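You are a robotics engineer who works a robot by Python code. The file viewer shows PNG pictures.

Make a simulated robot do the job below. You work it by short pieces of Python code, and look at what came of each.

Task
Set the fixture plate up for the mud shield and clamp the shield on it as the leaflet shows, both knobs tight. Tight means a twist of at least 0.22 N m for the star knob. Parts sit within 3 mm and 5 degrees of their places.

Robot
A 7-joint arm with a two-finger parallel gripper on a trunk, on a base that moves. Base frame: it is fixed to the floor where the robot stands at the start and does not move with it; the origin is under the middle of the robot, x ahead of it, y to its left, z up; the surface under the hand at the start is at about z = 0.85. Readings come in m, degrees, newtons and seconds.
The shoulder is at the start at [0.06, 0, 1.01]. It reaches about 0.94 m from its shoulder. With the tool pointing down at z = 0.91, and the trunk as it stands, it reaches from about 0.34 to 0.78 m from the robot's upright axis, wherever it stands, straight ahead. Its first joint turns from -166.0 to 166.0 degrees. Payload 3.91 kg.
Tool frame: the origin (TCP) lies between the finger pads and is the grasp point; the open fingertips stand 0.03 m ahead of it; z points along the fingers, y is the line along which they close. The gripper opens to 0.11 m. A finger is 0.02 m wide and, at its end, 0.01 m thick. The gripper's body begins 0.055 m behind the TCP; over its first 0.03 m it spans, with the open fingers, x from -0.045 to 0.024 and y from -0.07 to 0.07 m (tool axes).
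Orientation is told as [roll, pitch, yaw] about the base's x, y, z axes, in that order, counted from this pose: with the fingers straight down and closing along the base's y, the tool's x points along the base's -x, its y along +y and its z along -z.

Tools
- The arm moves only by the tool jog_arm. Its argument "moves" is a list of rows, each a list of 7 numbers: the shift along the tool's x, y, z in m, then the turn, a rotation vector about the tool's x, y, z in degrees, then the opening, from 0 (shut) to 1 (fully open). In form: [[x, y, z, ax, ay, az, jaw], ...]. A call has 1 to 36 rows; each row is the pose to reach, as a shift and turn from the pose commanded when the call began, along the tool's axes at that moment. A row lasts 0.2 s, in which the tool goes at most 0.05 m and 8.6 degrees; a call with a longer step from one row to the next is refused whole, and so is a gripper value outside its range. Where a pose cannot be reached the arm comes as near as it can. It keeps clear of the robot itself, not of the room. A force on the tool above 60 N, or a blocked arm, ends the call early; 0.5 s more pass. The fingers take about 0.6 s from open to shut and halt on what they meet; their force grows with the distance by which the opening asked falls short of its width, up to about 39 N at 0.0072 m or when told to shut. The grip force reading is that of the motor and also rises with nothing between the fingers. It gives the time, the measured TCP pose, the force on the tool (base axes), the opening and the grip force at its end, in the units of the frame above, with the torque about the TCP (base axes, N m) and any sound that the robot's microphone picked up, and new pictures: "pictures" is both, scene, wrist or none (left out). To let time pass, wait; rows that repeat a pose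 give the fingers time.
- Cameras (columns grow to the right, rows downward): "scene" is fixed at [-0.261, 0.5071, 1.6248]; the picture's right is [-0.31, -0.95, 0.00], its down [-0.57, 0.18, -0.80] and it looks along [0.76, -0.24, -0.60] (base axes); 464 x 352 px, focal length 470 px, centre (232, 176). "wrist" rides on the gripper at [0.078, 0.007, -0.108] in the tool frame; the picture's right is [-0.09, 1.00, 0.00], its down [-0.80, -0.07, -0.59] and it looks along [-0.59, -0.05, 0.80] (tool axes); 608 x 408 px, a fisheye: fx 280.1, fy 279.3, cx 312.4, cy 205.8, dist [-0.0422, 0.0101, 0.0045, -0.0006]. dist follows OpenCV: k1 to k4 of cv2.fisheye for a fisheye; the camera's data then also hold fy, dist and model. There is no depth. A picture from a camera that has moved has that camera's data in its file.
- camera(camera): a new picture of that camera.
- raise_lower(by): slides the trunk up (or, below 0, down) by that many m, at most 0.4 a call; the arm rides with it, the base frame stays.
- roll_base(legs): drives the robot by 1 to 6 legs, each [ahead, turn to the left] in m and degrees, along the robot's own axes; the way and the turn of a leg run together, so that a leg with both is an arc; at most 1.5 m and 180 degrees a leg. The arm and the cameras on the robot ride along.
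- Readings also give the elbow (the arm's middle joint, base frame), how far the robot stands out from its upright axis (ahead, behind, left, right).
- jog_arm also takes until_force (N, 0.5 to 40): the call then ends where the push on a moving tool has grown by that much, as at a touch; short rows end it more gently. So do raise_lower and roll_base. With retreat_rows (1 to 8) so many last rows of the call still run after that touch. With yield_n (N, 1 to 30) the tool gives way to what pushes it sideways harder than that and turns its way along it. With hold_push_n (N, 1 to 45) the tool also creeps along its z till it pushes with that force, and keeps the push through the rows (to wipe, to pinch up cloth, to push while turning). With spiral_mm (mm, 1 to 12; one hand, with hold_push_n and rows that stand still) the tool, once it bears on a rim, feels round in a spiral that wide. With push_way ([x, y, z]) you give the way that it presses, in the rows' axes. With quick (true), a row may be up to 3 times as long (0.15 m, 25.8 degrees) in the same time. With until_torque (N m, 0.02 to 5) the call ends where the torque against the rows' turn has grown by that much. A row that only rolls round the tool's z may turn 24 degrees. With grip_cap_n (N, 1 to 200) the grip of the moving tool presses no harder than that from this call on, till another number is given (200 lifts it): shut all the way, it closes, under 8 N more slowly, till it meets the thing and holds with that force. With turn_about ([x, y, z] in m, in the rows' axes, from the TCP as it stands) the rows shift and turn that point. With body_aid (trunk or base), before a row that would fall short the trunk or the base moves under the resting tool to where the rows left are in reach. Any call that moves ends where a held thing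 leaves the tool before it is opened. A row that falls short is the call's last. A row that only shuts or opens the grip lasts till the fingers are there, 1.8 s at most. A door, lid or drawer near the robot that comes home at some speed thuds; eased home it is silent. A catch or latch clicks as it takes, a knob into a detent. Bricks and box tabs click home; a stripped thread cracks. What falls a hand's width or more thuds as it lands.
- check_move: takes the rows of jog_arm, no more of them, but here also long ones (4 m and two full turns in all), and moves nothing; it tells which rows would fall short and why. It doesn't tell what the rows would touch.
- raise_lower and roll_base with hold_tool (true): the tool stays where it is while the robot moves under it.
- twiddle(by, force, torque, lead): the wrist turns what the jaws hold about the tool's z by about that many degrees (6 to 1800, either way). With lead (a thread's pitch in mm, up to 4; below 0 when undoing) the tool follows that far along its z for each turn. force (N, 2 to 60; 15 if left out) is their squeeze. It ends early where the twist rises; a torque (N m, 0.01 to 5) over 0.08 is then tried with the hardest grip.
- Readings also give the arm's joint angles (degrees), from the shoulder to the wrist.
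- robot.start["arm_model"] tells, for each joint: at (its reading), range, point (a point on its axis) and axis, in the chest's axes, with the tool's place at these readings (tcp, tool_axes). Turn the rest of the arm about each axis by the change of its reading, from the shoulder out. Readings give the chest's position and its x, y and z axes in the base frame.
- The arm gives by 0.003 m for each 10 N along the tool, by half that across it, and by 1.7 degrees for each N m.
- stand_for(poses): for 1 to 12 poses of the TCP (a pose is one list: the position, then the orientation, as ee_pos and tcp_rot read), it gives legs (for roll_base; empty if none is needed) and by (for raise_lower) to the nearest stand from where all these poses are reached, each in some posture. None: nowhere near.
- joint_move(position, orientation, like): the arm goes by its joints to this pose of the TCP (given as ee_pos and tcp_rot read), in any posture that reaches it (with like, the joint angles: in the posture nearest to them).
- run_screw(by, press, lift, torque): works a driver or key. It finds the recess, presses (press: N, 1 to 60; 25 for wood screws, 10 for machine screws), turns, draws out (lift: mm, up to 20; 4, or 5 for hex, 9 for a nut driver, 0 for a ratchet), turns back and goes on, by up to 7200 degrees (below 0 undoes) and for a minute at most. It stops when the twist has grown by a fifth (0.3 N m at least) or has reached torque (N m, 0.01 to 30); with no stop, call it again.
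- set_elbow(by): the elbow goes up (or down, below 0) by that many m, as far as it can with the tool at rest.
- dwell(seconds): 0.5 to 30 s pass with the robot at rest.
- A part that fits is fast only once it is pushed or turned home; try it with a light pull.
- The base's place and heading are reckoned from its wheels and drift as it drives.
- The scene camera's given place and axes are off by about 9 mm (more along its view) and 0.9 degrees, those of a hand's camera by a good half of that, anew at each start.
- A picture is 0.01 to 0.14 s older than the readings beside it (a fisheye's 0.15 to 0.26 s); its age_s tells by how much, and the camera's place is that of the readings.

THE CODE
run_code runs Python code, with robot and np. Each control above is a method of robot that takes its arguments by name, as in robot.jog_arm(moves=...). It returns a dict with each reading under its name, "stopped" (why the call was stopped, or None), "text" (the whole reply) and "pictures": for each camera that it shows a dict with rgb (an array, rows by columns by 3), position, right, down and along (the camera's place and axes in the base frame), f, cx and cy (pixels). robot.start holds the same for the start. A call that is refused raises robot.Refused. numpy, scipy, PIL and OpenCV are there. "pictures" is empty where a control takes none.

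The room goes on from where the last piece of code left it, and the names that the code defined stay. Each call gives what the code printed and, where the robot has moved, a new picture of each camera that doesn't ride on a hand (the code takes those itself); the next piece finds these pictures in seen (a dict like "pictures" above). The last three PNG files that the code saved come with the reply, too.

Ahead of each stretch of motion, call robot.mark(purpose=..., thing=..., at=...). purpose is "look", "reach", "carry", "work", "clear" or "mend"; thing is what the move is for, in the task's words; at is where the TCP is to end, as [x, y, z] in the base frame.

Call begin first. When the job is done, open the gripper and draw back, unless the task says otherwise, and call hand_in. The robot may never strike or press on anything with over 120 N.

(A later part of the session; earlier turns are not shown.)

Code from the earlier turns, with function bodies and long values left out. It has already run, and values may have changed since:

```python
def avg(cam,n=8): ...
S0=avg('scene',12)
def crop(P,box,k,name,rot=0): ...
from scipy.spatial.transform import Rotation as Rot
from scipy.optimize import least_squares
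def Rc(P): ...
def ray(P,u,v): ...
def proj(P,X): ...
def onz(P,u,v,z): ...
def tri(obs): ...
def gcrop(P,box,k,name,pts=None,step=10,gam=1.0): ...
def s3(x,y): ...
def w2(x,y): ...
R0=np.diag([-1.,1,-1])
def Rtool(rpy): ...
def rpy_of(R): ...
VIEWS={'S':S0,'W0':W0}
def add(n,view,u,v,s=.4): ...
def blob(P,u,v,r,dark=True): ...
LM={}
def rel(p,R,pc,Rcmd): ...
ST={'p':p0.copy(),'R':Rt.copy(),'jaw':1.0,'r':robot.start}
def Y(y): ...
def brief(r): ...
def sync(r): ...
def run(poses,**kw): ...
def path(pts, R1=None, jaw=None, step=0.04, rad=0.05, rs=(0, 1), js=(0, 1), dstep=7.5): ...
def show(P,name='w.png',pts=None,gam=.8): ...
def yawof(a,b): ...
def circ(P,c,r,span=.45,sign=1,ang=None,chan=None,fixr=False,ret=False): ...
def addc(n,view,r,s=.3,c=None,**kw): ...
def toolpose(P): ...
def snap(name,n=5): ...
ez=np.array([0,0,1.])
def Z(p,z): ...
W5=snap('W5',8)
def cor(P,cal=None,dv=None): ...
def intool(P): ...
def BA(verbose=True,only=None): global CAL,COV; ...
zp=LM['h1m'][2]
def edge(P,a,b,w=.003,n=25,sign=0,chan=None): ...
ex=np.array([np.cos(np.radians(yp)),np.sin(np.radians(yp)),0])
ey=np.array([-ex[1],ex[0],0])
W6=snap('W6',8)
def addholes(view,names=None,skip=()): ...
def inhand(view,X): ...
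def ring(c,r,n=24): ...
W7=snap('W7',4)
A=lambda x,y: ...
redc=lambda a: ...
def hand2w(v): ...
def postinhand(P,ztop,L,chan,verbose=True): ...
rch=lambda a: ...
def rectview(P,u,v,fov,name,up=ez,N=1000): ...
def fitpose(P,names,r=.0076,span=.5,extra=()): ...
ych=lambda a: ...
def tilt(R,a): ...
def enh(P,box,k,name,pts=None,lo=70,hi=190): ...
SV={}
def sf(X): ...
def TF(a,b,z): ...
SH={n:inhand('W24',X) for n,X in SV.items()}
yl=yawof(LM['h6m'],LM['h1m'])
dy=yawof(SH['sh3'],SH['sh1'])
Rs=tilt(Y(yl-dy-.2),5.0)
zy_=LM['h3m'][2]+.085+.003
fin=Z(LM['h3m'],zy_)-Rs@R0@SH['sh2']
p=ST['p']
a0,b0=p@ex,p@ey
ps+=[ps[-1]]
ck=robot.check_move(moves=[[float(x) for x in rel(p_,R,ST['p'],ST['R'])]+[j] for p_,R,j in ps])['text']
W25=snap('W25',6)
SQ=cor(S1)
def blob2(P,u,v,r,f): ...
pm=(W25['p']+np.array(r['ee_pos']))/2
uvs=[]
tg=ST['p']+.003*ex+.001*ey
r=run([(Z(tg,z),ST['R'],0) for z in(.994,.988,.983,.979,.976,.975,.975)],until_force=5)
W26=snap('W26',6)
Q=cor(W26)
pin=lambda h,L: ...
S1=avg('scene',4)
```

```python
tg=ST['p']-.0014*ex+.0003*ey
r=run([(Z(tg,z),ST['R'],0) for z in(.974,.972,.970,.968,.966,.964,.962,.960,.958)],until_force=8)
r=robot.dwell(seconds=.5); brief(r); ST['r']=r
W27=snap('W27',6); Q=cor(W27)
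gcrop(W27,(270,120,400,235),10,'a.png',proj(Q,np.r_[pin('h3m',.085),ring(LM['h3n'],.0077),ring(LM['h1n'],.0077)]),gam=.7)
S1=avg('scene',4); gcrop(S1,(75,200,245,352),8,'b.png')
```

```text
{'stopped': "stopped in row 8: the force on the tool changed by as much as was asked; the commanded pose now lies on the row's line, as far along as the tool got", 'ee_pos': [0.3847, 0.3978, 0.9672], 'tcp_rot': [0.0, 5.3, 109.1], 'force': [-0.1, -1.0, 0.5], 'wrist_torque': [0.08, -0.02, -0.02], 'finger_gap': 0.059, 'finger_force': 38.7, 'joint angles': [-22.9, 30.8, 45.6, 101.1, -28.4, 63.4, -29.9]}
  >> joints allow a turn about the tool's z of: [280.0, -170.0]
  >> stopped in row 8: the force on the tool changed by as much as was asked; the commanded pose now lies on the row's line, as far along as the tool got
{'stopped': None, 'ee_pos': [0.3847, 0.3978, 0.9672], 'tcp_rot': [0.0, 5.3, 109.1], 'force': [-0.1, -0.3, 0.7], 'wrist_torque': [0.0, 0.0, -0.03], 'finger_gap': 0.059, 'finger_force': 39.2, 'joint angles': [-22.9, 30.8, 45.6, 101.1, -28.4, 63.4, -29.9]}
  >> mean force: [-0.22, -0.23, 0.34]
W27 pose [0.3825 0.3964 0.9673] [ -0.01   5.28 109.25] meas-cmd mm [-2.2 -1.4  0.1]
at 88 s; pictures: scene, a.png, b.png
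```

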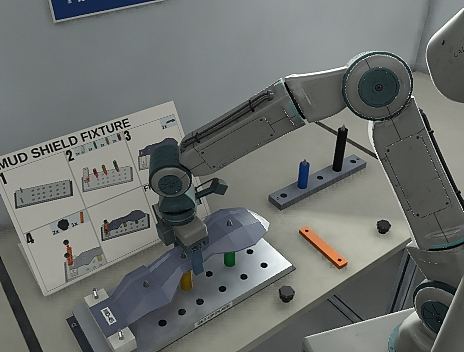

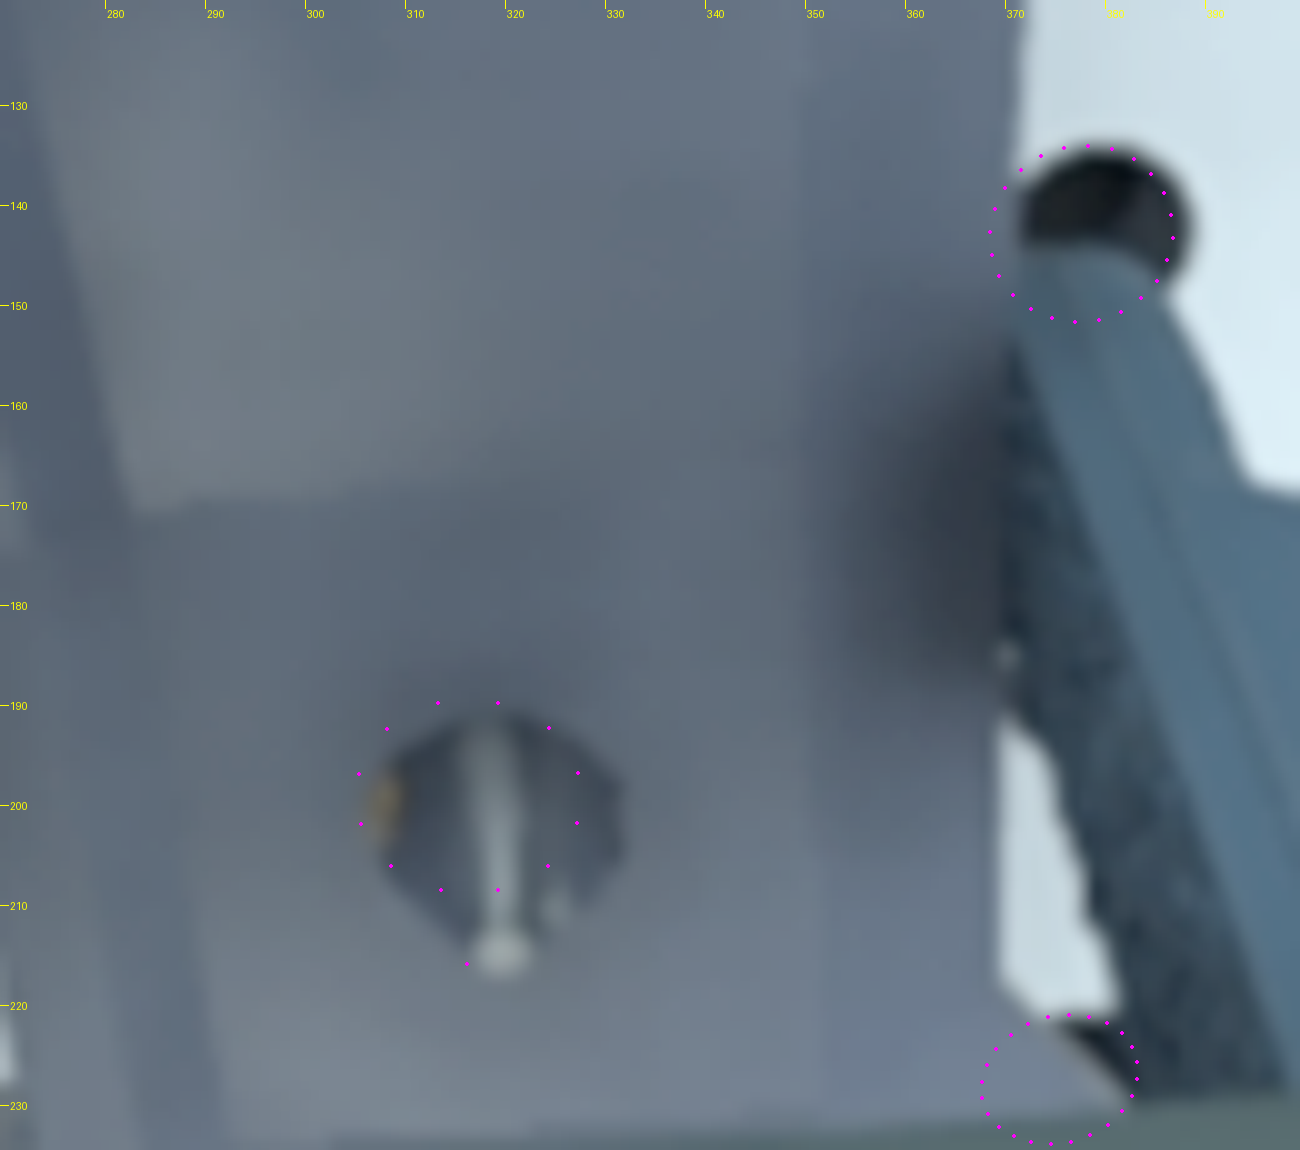

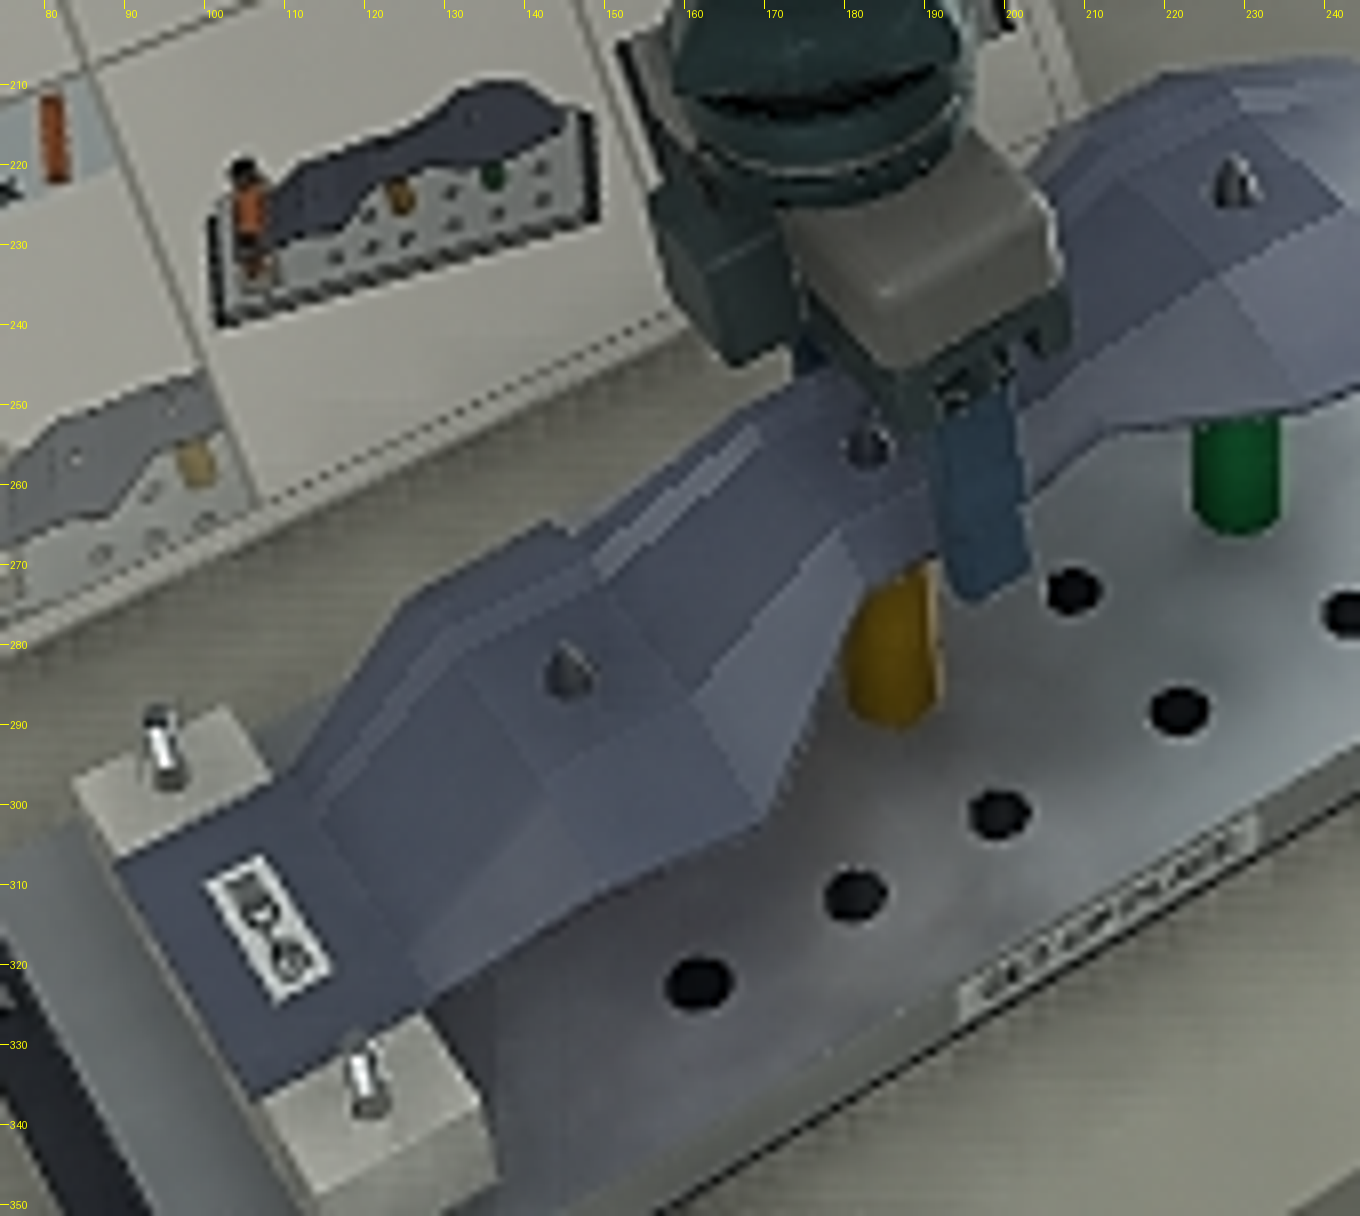

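```python
pz=ST['p'].copy()
robot.mark(purpose='clear',thing='mud shield',at=Z(pz,1.05).tolist())
r=run([(pz,ST['R'],.76)])
c=(LM['on']+LM['of'])/2; yo=yawof(LM['on'],LM['of'])
robot.mark(purpose='reach',thing='orange clamp strap',at=Z(c,.883).tolist())
ps=path([Z(pz,1.07),Z(c,1.07),Z(c,.94)],Y(yo),.76,step=.042,rad=.055,rs=(.15,.85))
ps=[(p,R,.76 if i<5 else .5) for i,(p,R,j) in enumerate(ps)]; ps+=[ps[-1]]; print(len(ps),[p.round(3) for p,_,_ in ps[:5]])
r=run(ps)
W28=snap('W28',6); show(W28,pts=proj(cor(W28),np.array(list(LM.values()))))
S2=avg('scene',4); gcrop(S2,(65,195,300,352),6,'b.png')
```

```text
{'stopped': None, 'ee_pos': [0.3848, 0.398, 0.9671], 'tcp_rot': [0.0, 5.3, 109.1], 'force': [0.2, -0.6, -1.0], 'wrist_torque': [0.0, -0.01, -0.02], 'finger_gap': 0.0838, 'finger_force': 0.0, 'joint angles': [-22.9, 30.8, 45.6, 101.1, -28.4, 63.4, -29.9]}
  >> mean force: [-0.37, -0.07, 0.43]
  >> joints allow a turn about the tool's z of: [280.0, -170.0]
21 [array([0.385, 0.398, 0.978]), array([0.385, 0.398, 0.998]), array([0.385, 0.397, 1.027]), array([0.386, 0.388, 1.053]), array([0.388, 0.365, 1.067])]
{'stopped': None, 'ee_pos': [0.4179, 0.08, 0.938], 'tcp_rot': [0.6, 0.0, 16.2], 'force': [0.7, -0.1, 0.8], 'wrist_torque': [0.05, 0.01, 0.03], 'finger_gap': 0.0545, 'finger_force': 0.1, 'joint angles': [10.3, 4.9, 25.3, 135.3, -2.4, 40.2, 0.5]}
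  >> joints allow a turn about the tool's z of: [170.0, -240.0]
W28 pose [0.4187 0.0804 0.9378] [ 0.56 -0.   16.27] meas-cmd mm [ 1.6  1.3 -2.2]
at 93 s; pictures: scene, w.png, b.png
```

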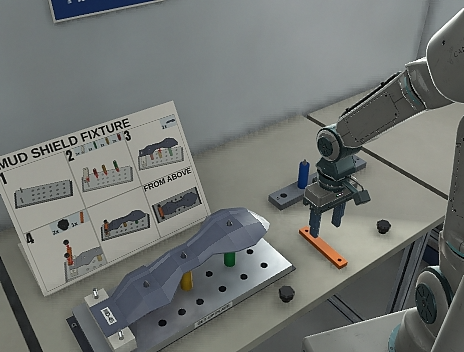

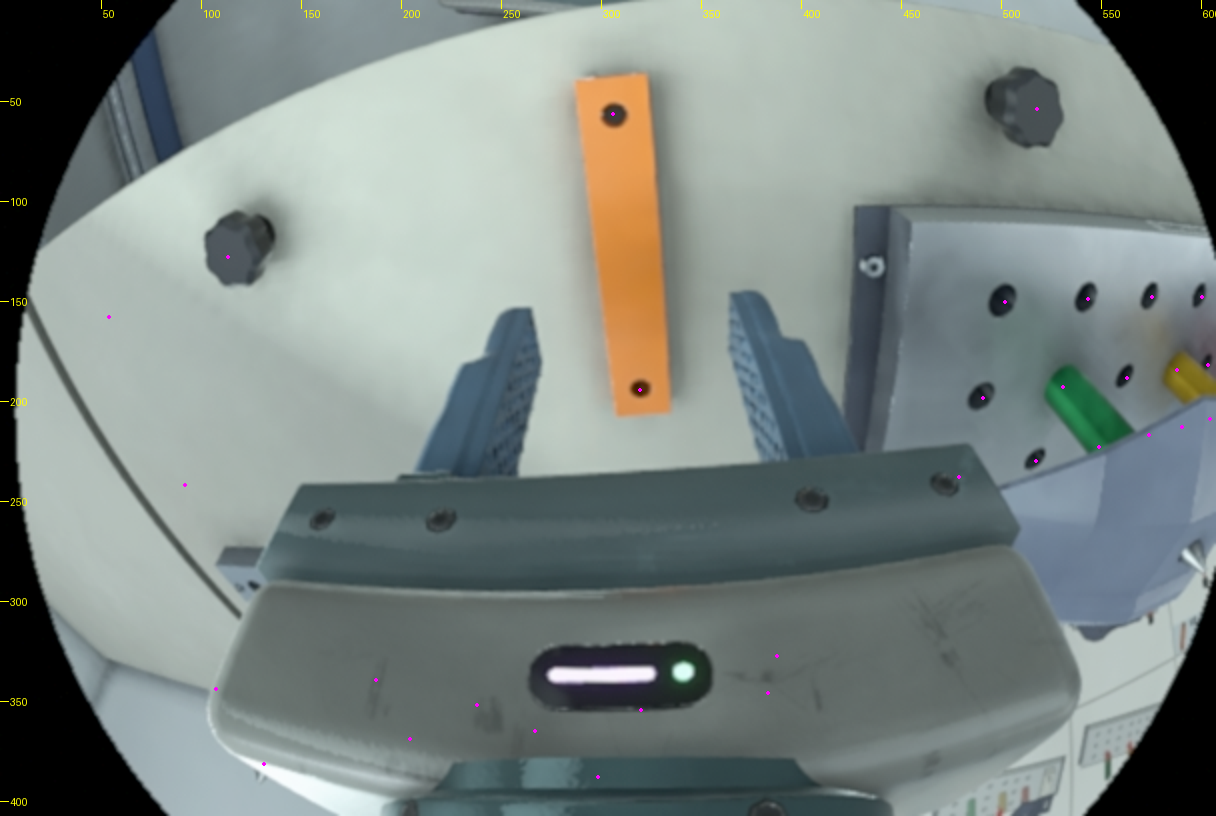

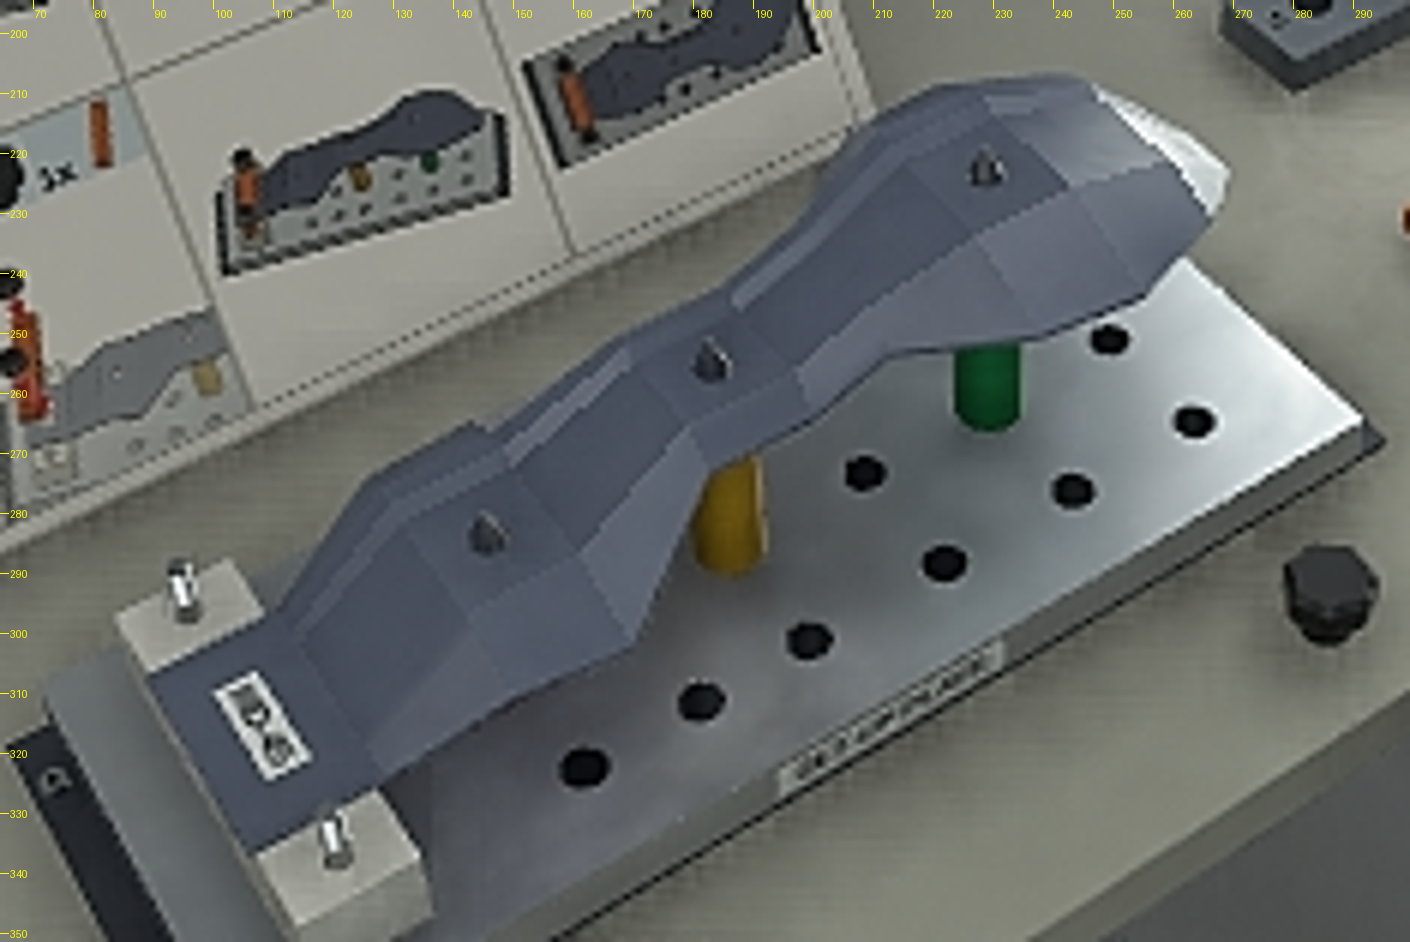

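```python
addc('on','W28',.0043,span=.5);addc('of','W28',.0043,span=.5);addholes('W28',['h6n','h6m','h5n','h4n'])
add('kA','W28',114.7,126.5,.6);add('kB','W28',517.5,54,.6)
BA(only=['W28','on','of','kA','kB','studN','studF'])
Q=cor(W28); c=(LM['on']+LM['of'])/2; yo=yawof(LM['on'],LM['of']); ox=(LM['of']-LM['on'])/np.linalg.norm(LM['of']-LM['on'])
print([((onz(Q,*w2(*a),c[2])-c)@Y(yo)@R0*1e3).round(1) for a in((576,81),(647,74),(671,412),(616,415))],np.linalg.norm(LM['of']-LM['on']))
SQ=cor(S2); sm=(LM['studN']+LM['studF'])/2
print('bend',[((onz(SQ,u,v,.906)-sm)@ey).round(4) for u,v in((110.5,297),(127.5,324.5),(89.5,307.3),(106,336.5))])
g=Z(c+.015*ox,.8825); tg=ST['p']+g-Q['p']; Rn=Y(yo)@Q['R'].T@ST['R']; print(tg,rpy_of(Rn))
r=run(path([Z(tg,.915),tg],Rn,step=.02,rad=.01,rs=(0,.5)),until_force=8)
if not r['stopped'] and abs(r['force'][2])<4:
    r=run([(ST['p'],ST['R'],0)])
W29=snap('W29',5); show(W29,pts=proj(cor(W29),np.array(list(LM.values()))))
```

```text
on W28 [306.6  57.2] d [0.3 0.4 0. ] r 4.21 e 0.05
of W28 [319.8 193.9] d [-0.7 -0.   0. ] r 4.06 e 0.05
cost 50.0 wrist [ 0.35  4.76 -2.34] [-0.28 -0.33 -0.27] sd [0.36 0.38 0.68] [0.08 0.06 0.06] scene [ 7.1 -9.1 -3.1] [ 0.34 -0.82 -0.52]
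  W28 8 rms 0.12 [-0.1 -0.4  1.4] [0.06 0.01 0.03]
on [0.3637 0.0634 0.8604] [0.5 0.4 0.7]
of [0.4707 0.0948 0.8603] [0.4 0.4 0.7]
studN [0.2724 0.5454 0.9258] [0.5 0.5 0.9]
studF [0.3778 0.582  0.9258] [0.6 0.5 0.9]
kA [ 0.4282 -0.0851  0.8701] [0.7 0.7 1.1]
kB [0.3071 0.2125 0.8717] [0.6 0.7 1.1]
[array([-69.3, -11.2,   0. ]), array([-69.4,  12.1,   0. ]), array([69., 12.,  0.]), array([ 68.4, -11.5,   0. ])] 0.11153309301957716
bend [np.float64(-0.022), np.float64(-0.0209), np.float64(0.0202), np.float64(0.0211)]
[0.4301 0.0823 0.8833] [-0.6206  0.0094 16.3551]
{'stopped': None, 'ee_pos': [0.4303, 0.0814, 0.8826], 'tcp_rot': [-0.1, -0.1, 16.0], 'force': [0.1, -0.6, 0.2], 'wrist_torque': [0.04, 0.01, -0.02], 'finger_gap': 0.0545, 'finger_force': 0.0, 'joint angles': [9.0, 14.9, 25.7, 136.2, -13.0, 30.8, 10.9]}
  >> joints allow a turn about the tool's z of: [240.0, -230.0]
{'stopped': None, 'ee_pos': [0.4302, 0.0816, 0.8824], 'tcp_rot': [-0.3, 0.0, 16.4], 'force': [0.3, -0.6, -1.2], 'wrist_torque': [-0.03, 0.06, 0.06], 'finger_gap': 0.0231, 'finger_force': 38.9, 'joint angles': [8.9, 15.0, 25.7, 136.2, -13.1, 30.8, 10.7]}
  >> mean force: [-0.22, 0.17, -0.05]
  >> joints allow a turn about the tool's z of: [240.0, -230.0]
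W29 pose [0.4306 0.0819 0.8831] [-0.18  0.02 16.69] meas-cmd mm [ 0.5 -0.4 -0.2]
at 96 s; pictures: scene, w.png
```

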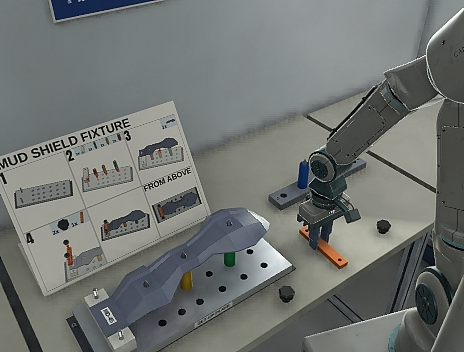

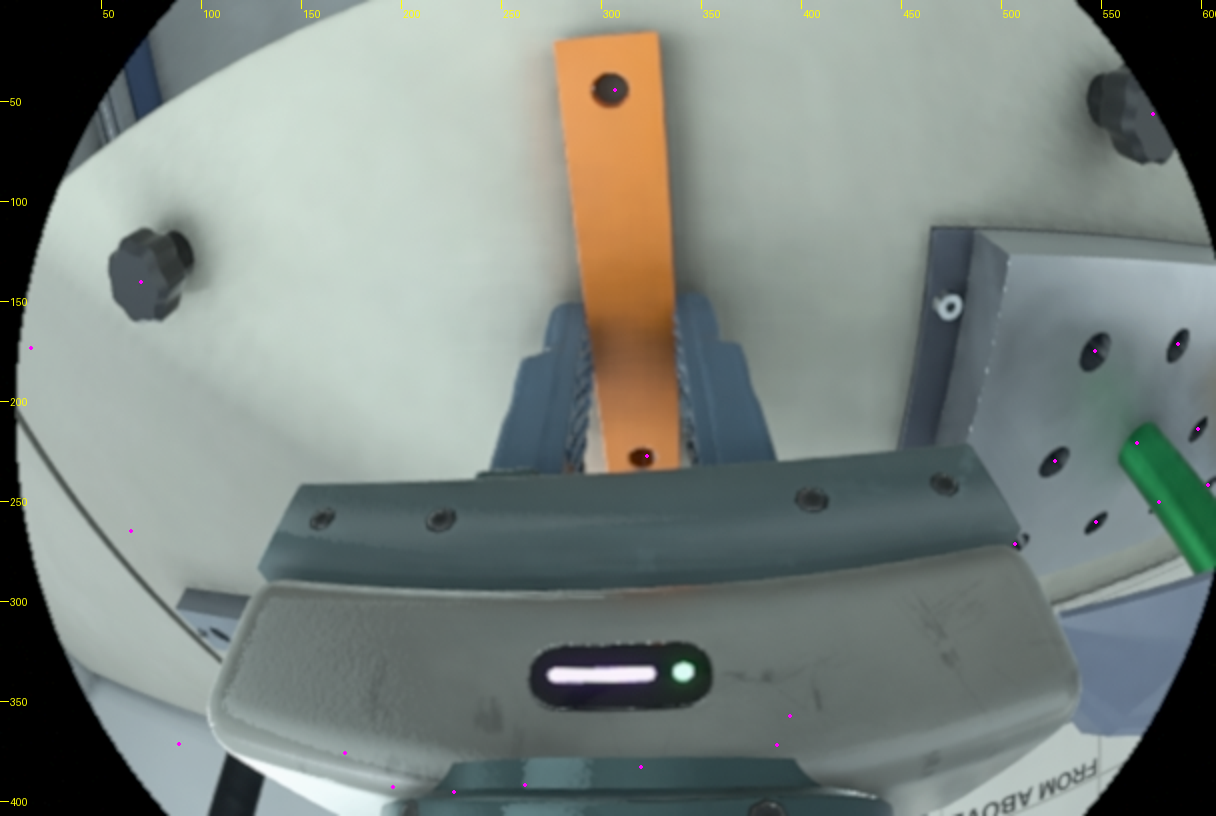

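```python
def strapinhand(P,z=-.0225):
    T=intool(P); TQ=cor(T); rc=lambda a:a[...,0]-a[...,2]
    a=circ(T,onz(TQ,304.3,43.8,z),.0043,span=.4,chan=rc); b=circ(T,onz(TQ,320,227.5,z),.0043,span=.5,chan=rc); print('holes',(a[0]*1e3).round(2),round(a[1]*1e3,2),(b[0]*1e3).round(2),round(b[1]*1e3,2),np.linalg.norm(a[0]-b[0])); return a[0],b[0]
a_,b_=strapinhand(W29); dy=yawof(a_,b_); ysd=yawof(LM['studN'],LM['studF']); print(dy,ysd)
Rw=Y(ysd-dy); fin=Z(LM['studN']-Rw@R0@a_,.939)
robot.mark(purpose='carry',thing='orange clamp strap',at=fin.tolist())
Rn=Rw@Rtool([-.15,0,16.45]).T@ST['R']
ps=[(ST['p']+[0,0,.004],ST['R'],0)]+path([Z(ST['p'],1.075),Z(fin,1.05),Z(fin,.967)],Rn,0,step=.045,rad=.06,rs=(.2,.8)); ps+=[ps[-1]]
r=run(ps)
W30=snap('W30',6); show(W30,pts=proj(cor(W30),np.array(list(LM.values()))))
```

```text
holes [-69.55   0.53 -22.5 ] 4.09 [ 42.49  -0.58 -22.5 ] 4.33 0.11204737494335697
-0.5652778926743082 19.121221558718215
{'stopped': None, 'ee_pos': [0.3396, 0.5678, 0.9675], 'tcp_rot': [0.0, -0.1, 19.8], 'force': [0.2, -0.2, -0.5], 'wrist_torque': [0.03, -0.01, 0.0], 'finger_gap': 0.0231, 'finger_force': 39.0, 'joint angles': [-45.6, 46.5, 40.2, 71.9, -29.6, 71.8, 66.0]}
  >> joints allow a turn about the tool's z of: [150.0, -250.0]
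W30 pose [0.3402 0.5696 0.9681] [-0.03  0.06 19.91] meas-cmd mm [2.1 1.2 1.1]
at 100 s; pictures: scene, w.png
```

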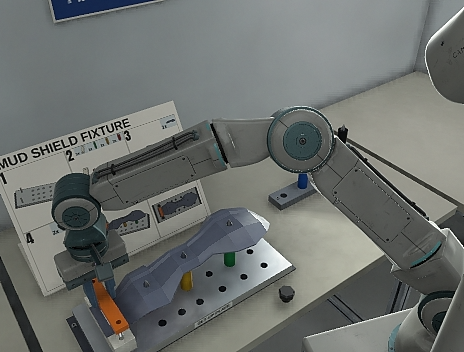

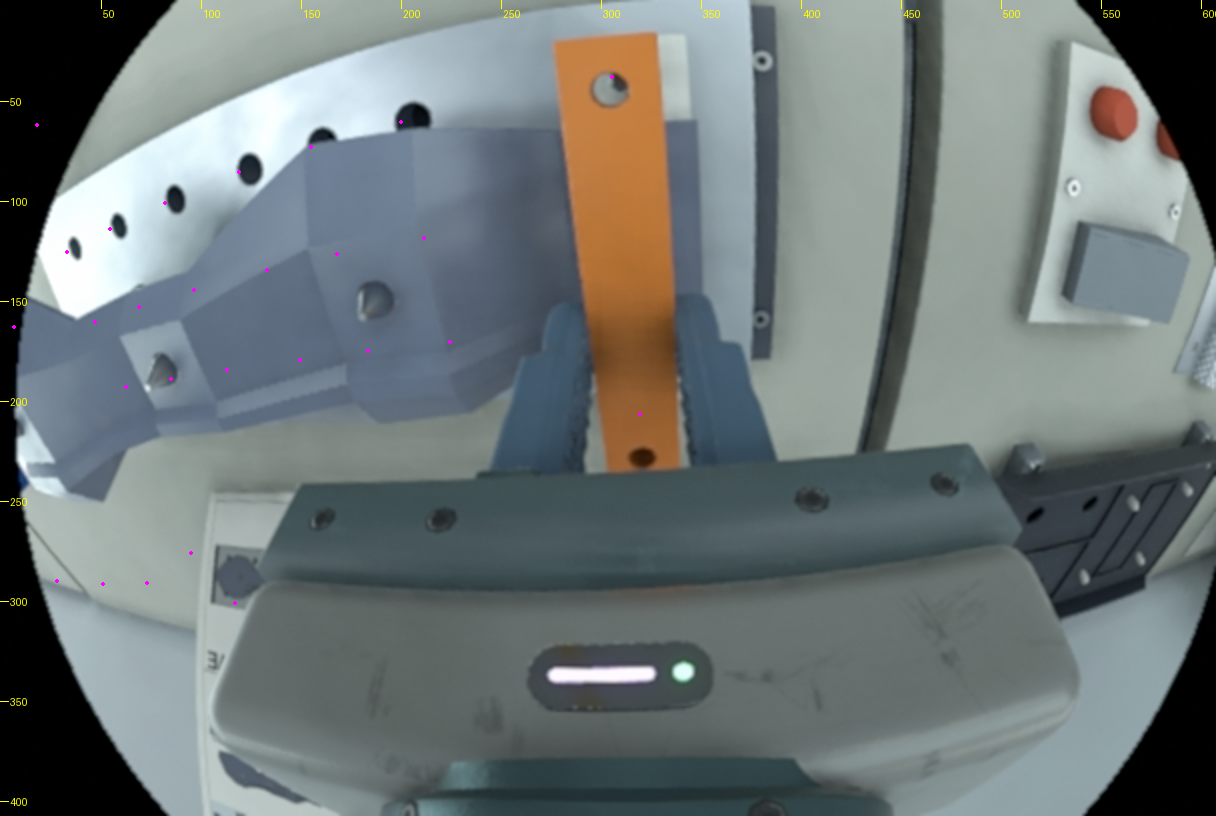

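```python
def screw(P,u,v,r=3.5): return blob(P,u,v,r)
o=[(cor(W6),*screw(W6,380,46)),(cor(W7),*screw(W7,399,54,4.5))]; X,e=tri(o+[(cor(S0),73.8,324.5)]); print(X,e); LM['scrN']=X
def fitpose(P,names,r=.0076,span=.5,extra=(),dv0=None,angs={},sp=.003,sr=(.002,.002,.006)):
    if dv0 is not None: P['dv']=np.array(dv0,float)
    for it in range(2):
        obs=[]
        for n in names:
            c,rr,e=circ(P,LM[n],r,span=span,ang=angs.get(n),fixr=n in angs)
            if e<.2 and abs(rr-r)<.0009: obs.append((LM[n],proj(cor(P),c)))
            elif it: print('skip',n)
        obs+=list(extra); X=np.array([o[0] for o in obs]);U=np.array([o[1] for o in obs])
        s=least_squares(lambda d:np.r_[((proj(cor(P,None,d),X)-U)/.2).ravel(),d[:3]/[sp,sp,.001],d[3:]/sr],np.zeros(6),x_scale=.001,loss='soft_l1')
        P['dv']=s.x
    Q=cor(P); print('fit',len(obs),'rms %.2f'%np.sqrt(((proj(Q,X)-U)**2).mean()),Q['p'],rpy_of(Q['R']).round(2),'dv',(s.x[:3]*1e3).round(1),np.degrees(s.x[3:]).round(2)); return Q
Q=fitpose(W30,['h1n','h3n','h4n','h5n','h6n'],extra=[(LM['scrN'],np.array(screw(W30,380.5,29.5)))],dv0=np.r_[-.0045*ey,0,0,0],angs={'h1n':np.linspace(199-100,199+100,30)})
a_,b_=strapinhand(W30); dn,df=inhand('W30',LM['studN']),inhand('W30',LM['studF']); print(dn*1e3,df*1e3)
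gcrop(W30,(280,15,350,70),16,'a.png',proj(Q,ring(LM['studN'],.0039)),step=5)
S1=avg('scene',4); gcrop(S1,(70,270,150,352),13,'b.png',proj(cor(S1),[Q['p']+Q['R']@R0@a_,Q['p']+Q['R']@R0@b_]))
```

```text
[0.2535 0.5792 0.9793] [array([28.5, 15.3]), array([94. , 56.8]), array([21. ,  0.5])]
skip h6n
fit 5 rms 1.82 [0.3359 0.5736 0.9885] [ 1.12 -0.41 19.96] dv [-4.2  3.9 20.4] [ 1.24 -0.05  0.05]
holes [-69.44   0.33 -22.5 ] 4.32 [ 42.41  -0.7  -22.5 ] 4.04 0.1118553821408372
[-69.7816  -5.949  -62.0635] [ 41.8456  -7.6027 -62.8064]
at 100 s; pictures: a.png, b.png
```

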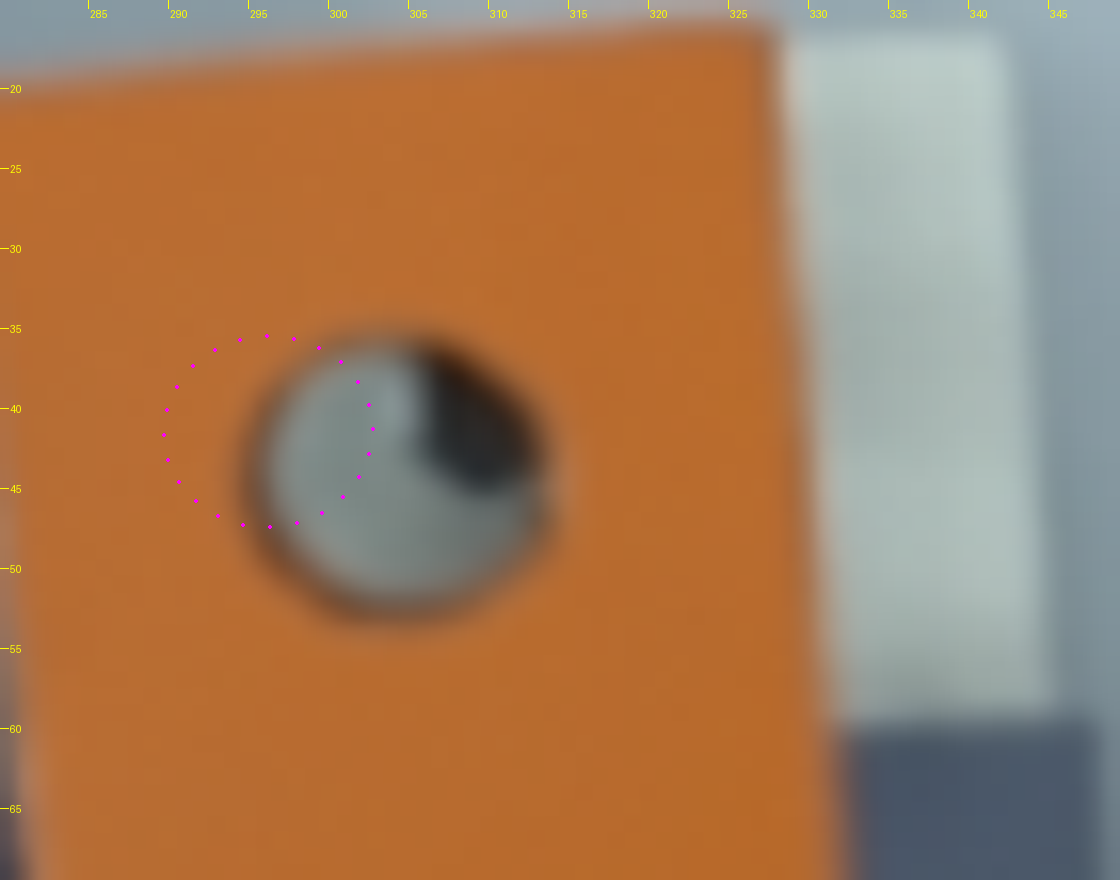

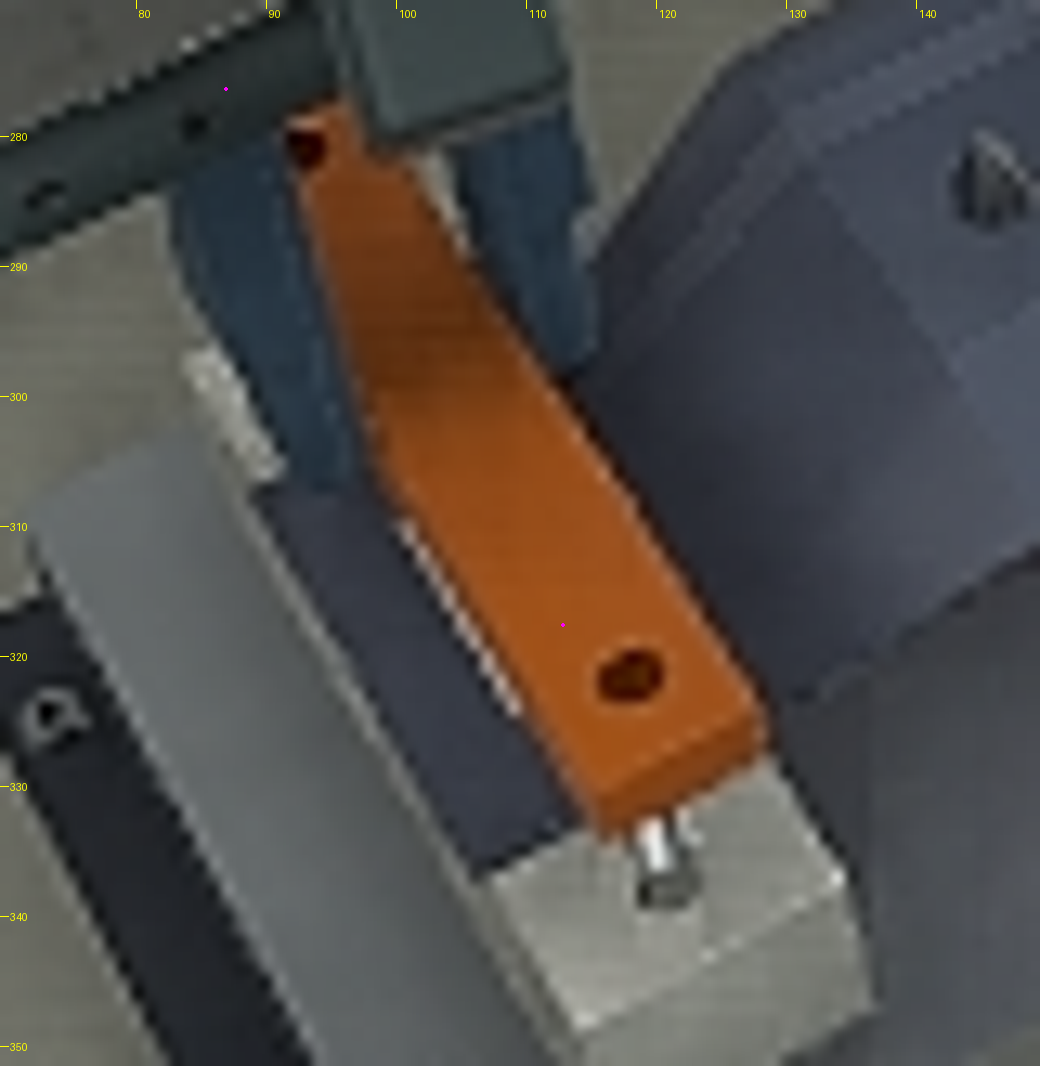

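```python
X,e=tri(o+[(cor(W5),447,46.3)]); print(X,e); LM['scrN']=X; LM['scrF']=onz(cor(S0),73.6,324.5,X[2]); print(LM['scrF'],(LM['scrF']-X)@ey)
Q=fitpose(W30,['h1n','h3n','h4n','h5n','h6n'],extra=[(LM['scrN'],np.array(screw(W30,380.5,29.5)))],dv0=np.r_[-.0045*ey,0,0,0],angs={'h1n':np.linspace(199-100,199+100,30)})
print('scrF',proj(Q,LM['scrF']),screw(W30,380,159,3))
dn,df=inhand('W30',LM['studN']),inhand('W30',LM['studF']); print(dn*1e3,df*1e3,(dn-a_)*1e3,(df-b_)*1e3)
gcrop(W30,(280,15,350,70),16,'a.png',proj(Q,ring(LM['studN'],.0039)),step=5)
gcrop(S1,(70,270,150,352),13,'b.png',proj(cor(S1),[Q['p']+Q['R']@R0@a_,Q['p']+Q['R']@R0@b_]))
for v in('W30','W6','W7','W5'):
    E=edge(VIEWS[v],Z(sm,zp)+.05*ey-.07*ex,Z(sm,zp)+.05*ey+.04*ex,w=.004,n=8); print(v,((E-sm)@ey*1e3).round(1))
```

```text
[0.251  0.5943 0.8597] [array([-0.2, -0.1]), array([ 0.3, -0. ]), array([-0. ,  0.1])]
[0.3605 0.633  0.8597] 0.0006380669171449847
fit 6 rms 0.11 [0.3405 0.5665 0.9725] [-0.11  0.09 19.86] dv [ 0.3 -3.1  4.4] [-0.09 -0.   -0.05]
scrF [380.4696 157.7495] (np.float64(379.65027510316366), np.float64(159.3222145804677))
[-71.1824   3.3783 -46.7839] [ 40.4501   1.9434 -46.5986] [ -1.7379   3.0485 -24.2839] [ -1.9561   2.6416 -24.0986]
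W30 [47.1 46.9 47.  46.9 47.  47.1 47.1 47.1]
W6 [47.1 47.1 47.3 47.3 47.2 47.1 47.  47.2]
W7 [46.9 47.  46.9 47.  47.  47.  48.9 49.6]
W5 [47.3 47.3 47.3 47.3 47.3 47.3 47.5 47.5]
at 100 s; pictures: a.png, b.png
```

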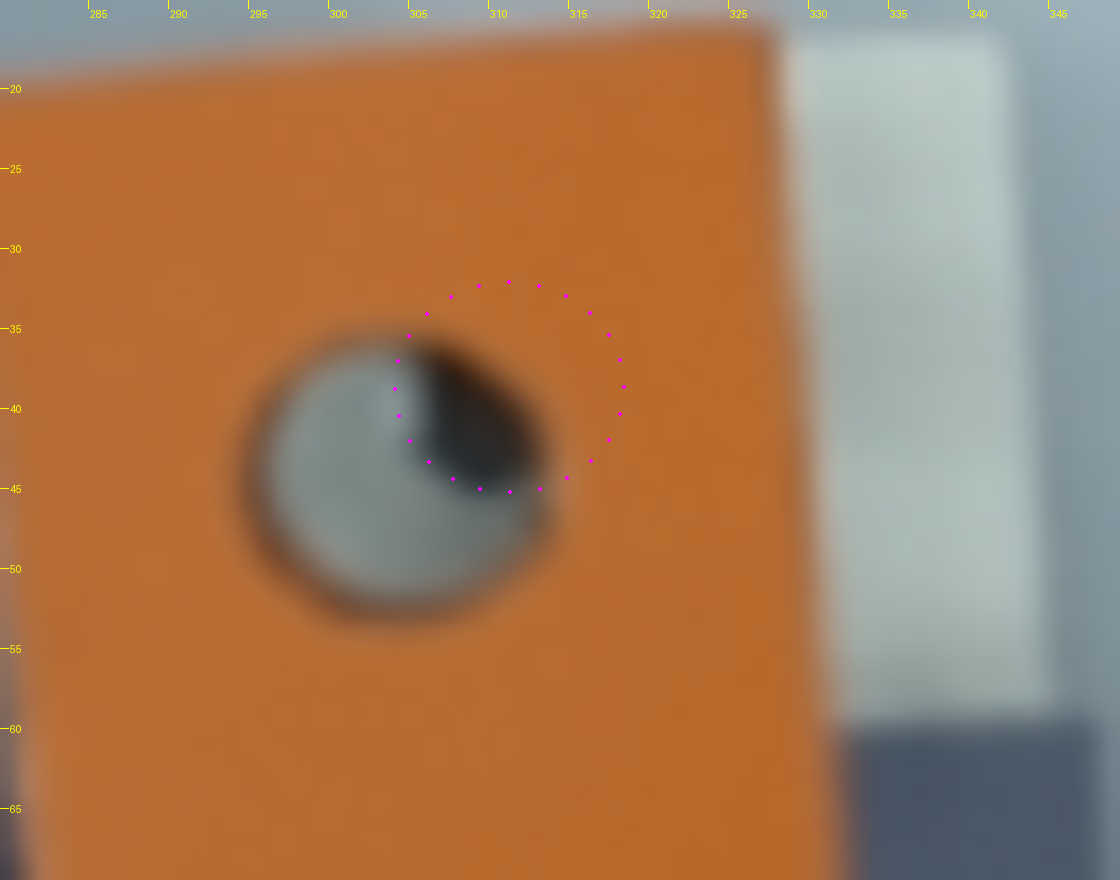

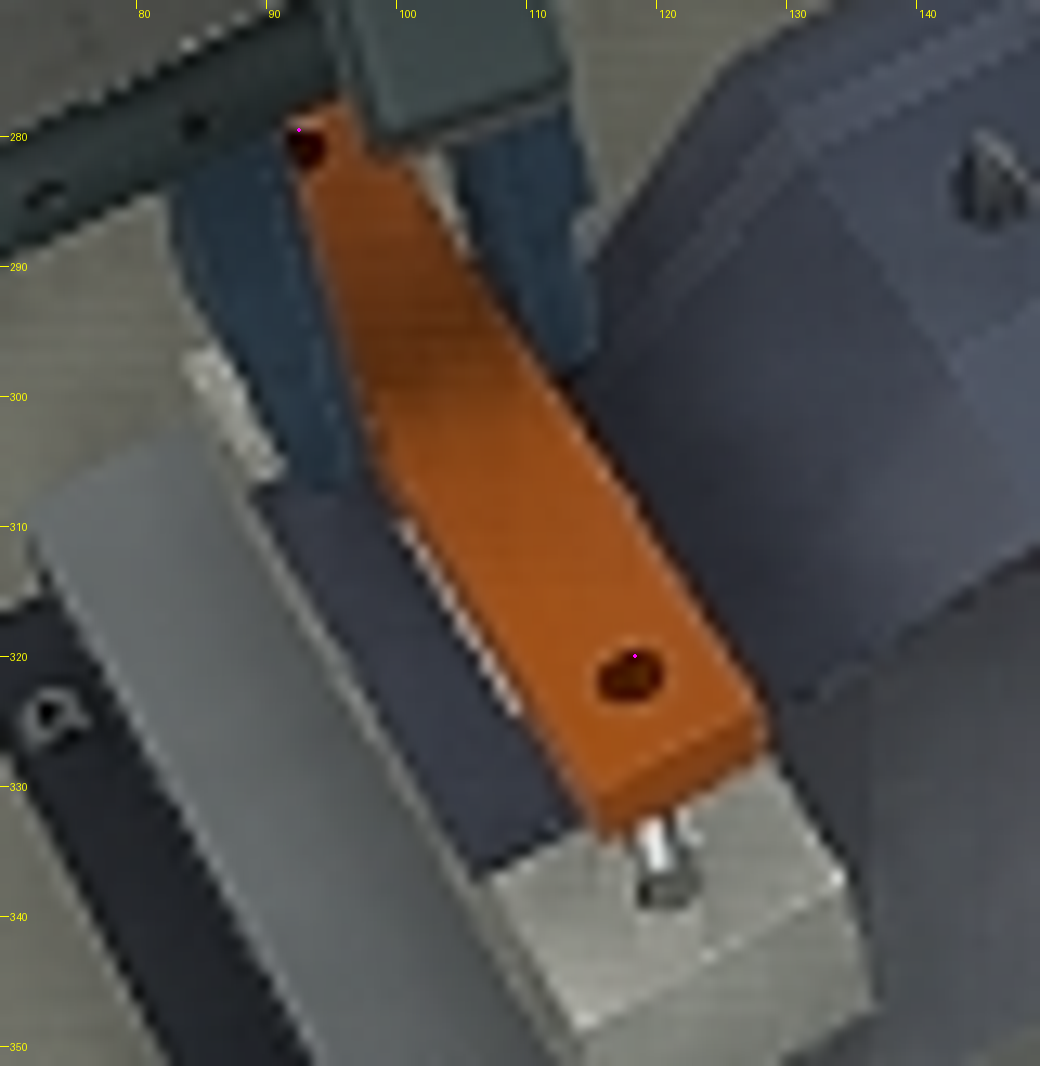

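```python
tg=ST['p']+hand2w([-.0018,.0028,0]); Rn=Rot.from_euler('z',-.15,degrees=True).as_matrix()@ST['R']
r=run([(Z(tg,.965),Rn,0),(Z(tg,.963),Rn,0),(Z(tg,.9622),Rn,0),(Z(tg,.962),Rn,0)])
W31=snap('W31',6)
def fitend(P,dv0):
    P['dv']=dv0; uv=proj(cor(P),LM['scrN'])
    return fitpose(P,['h1n','h3n','h4n','h5n','h6n'],extra=[(LM['scrN'],np.array(screw(P,*uv)))],dv0=dv0,angs={'h1n':np.linspace(199-100,199+100,30)})
Q=fitend(W31,np.r_[0,-.002,0,0,0,0])
dn,df=inhand('W31',LM['studN']),inhand('W31',LM['studF']); print((dn-a_)*1e3,(df-b_)*1e3)
gcrop(W31,(280,15,400,70),11,'a.png',proj(Q,np.r_[ring(LM['studN'],.0039),[LM['scrN']]]),step=5)
S1=avg('scene',4);gcrop(S1,(70,270,150,352),13,'b.png',proj(cor(S1),[Q['p']+Q['R']@R0@a_,Q['p']+Q['R']@R0@b_]))
```

```text
{'stopped': None, 'ee_pos': [0.3359, 0.5702, 0.9639], 'tcp_rot': [-0.1, 0.0, 19.8], 'force': [0.0, 0.0, -1.7], 'wrist_torque': [0.03, 0.01, 0.01], 'finger_gap': 0.0231, 'finger_force': 38.5, 'joint angles': [-45.9, 46.7, 40.0, 72.2, -29.7, 71.3, 66.4]}
  >> joints allow a turn about the tool's z of: [150.0, -260.0]
W31 pose [0.3369 0.5704 0.963 ] [ 0.05 -0.01 19.9 ] meas-cmd mm [ 1.5 -0.   1. ]
fit 6 rms 0.12 [0.3369 0.5684 0.9639] [-0.05  0.02 19.85] dv [-0.1 -1.9  0.9] [-0.1  -0.   -0.06]
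[  0.981   -0.0418 -15.6571] [  0.7632  -0.4242 -15.5927]
at 101 s; pictures: scene, a.png, b.png
```

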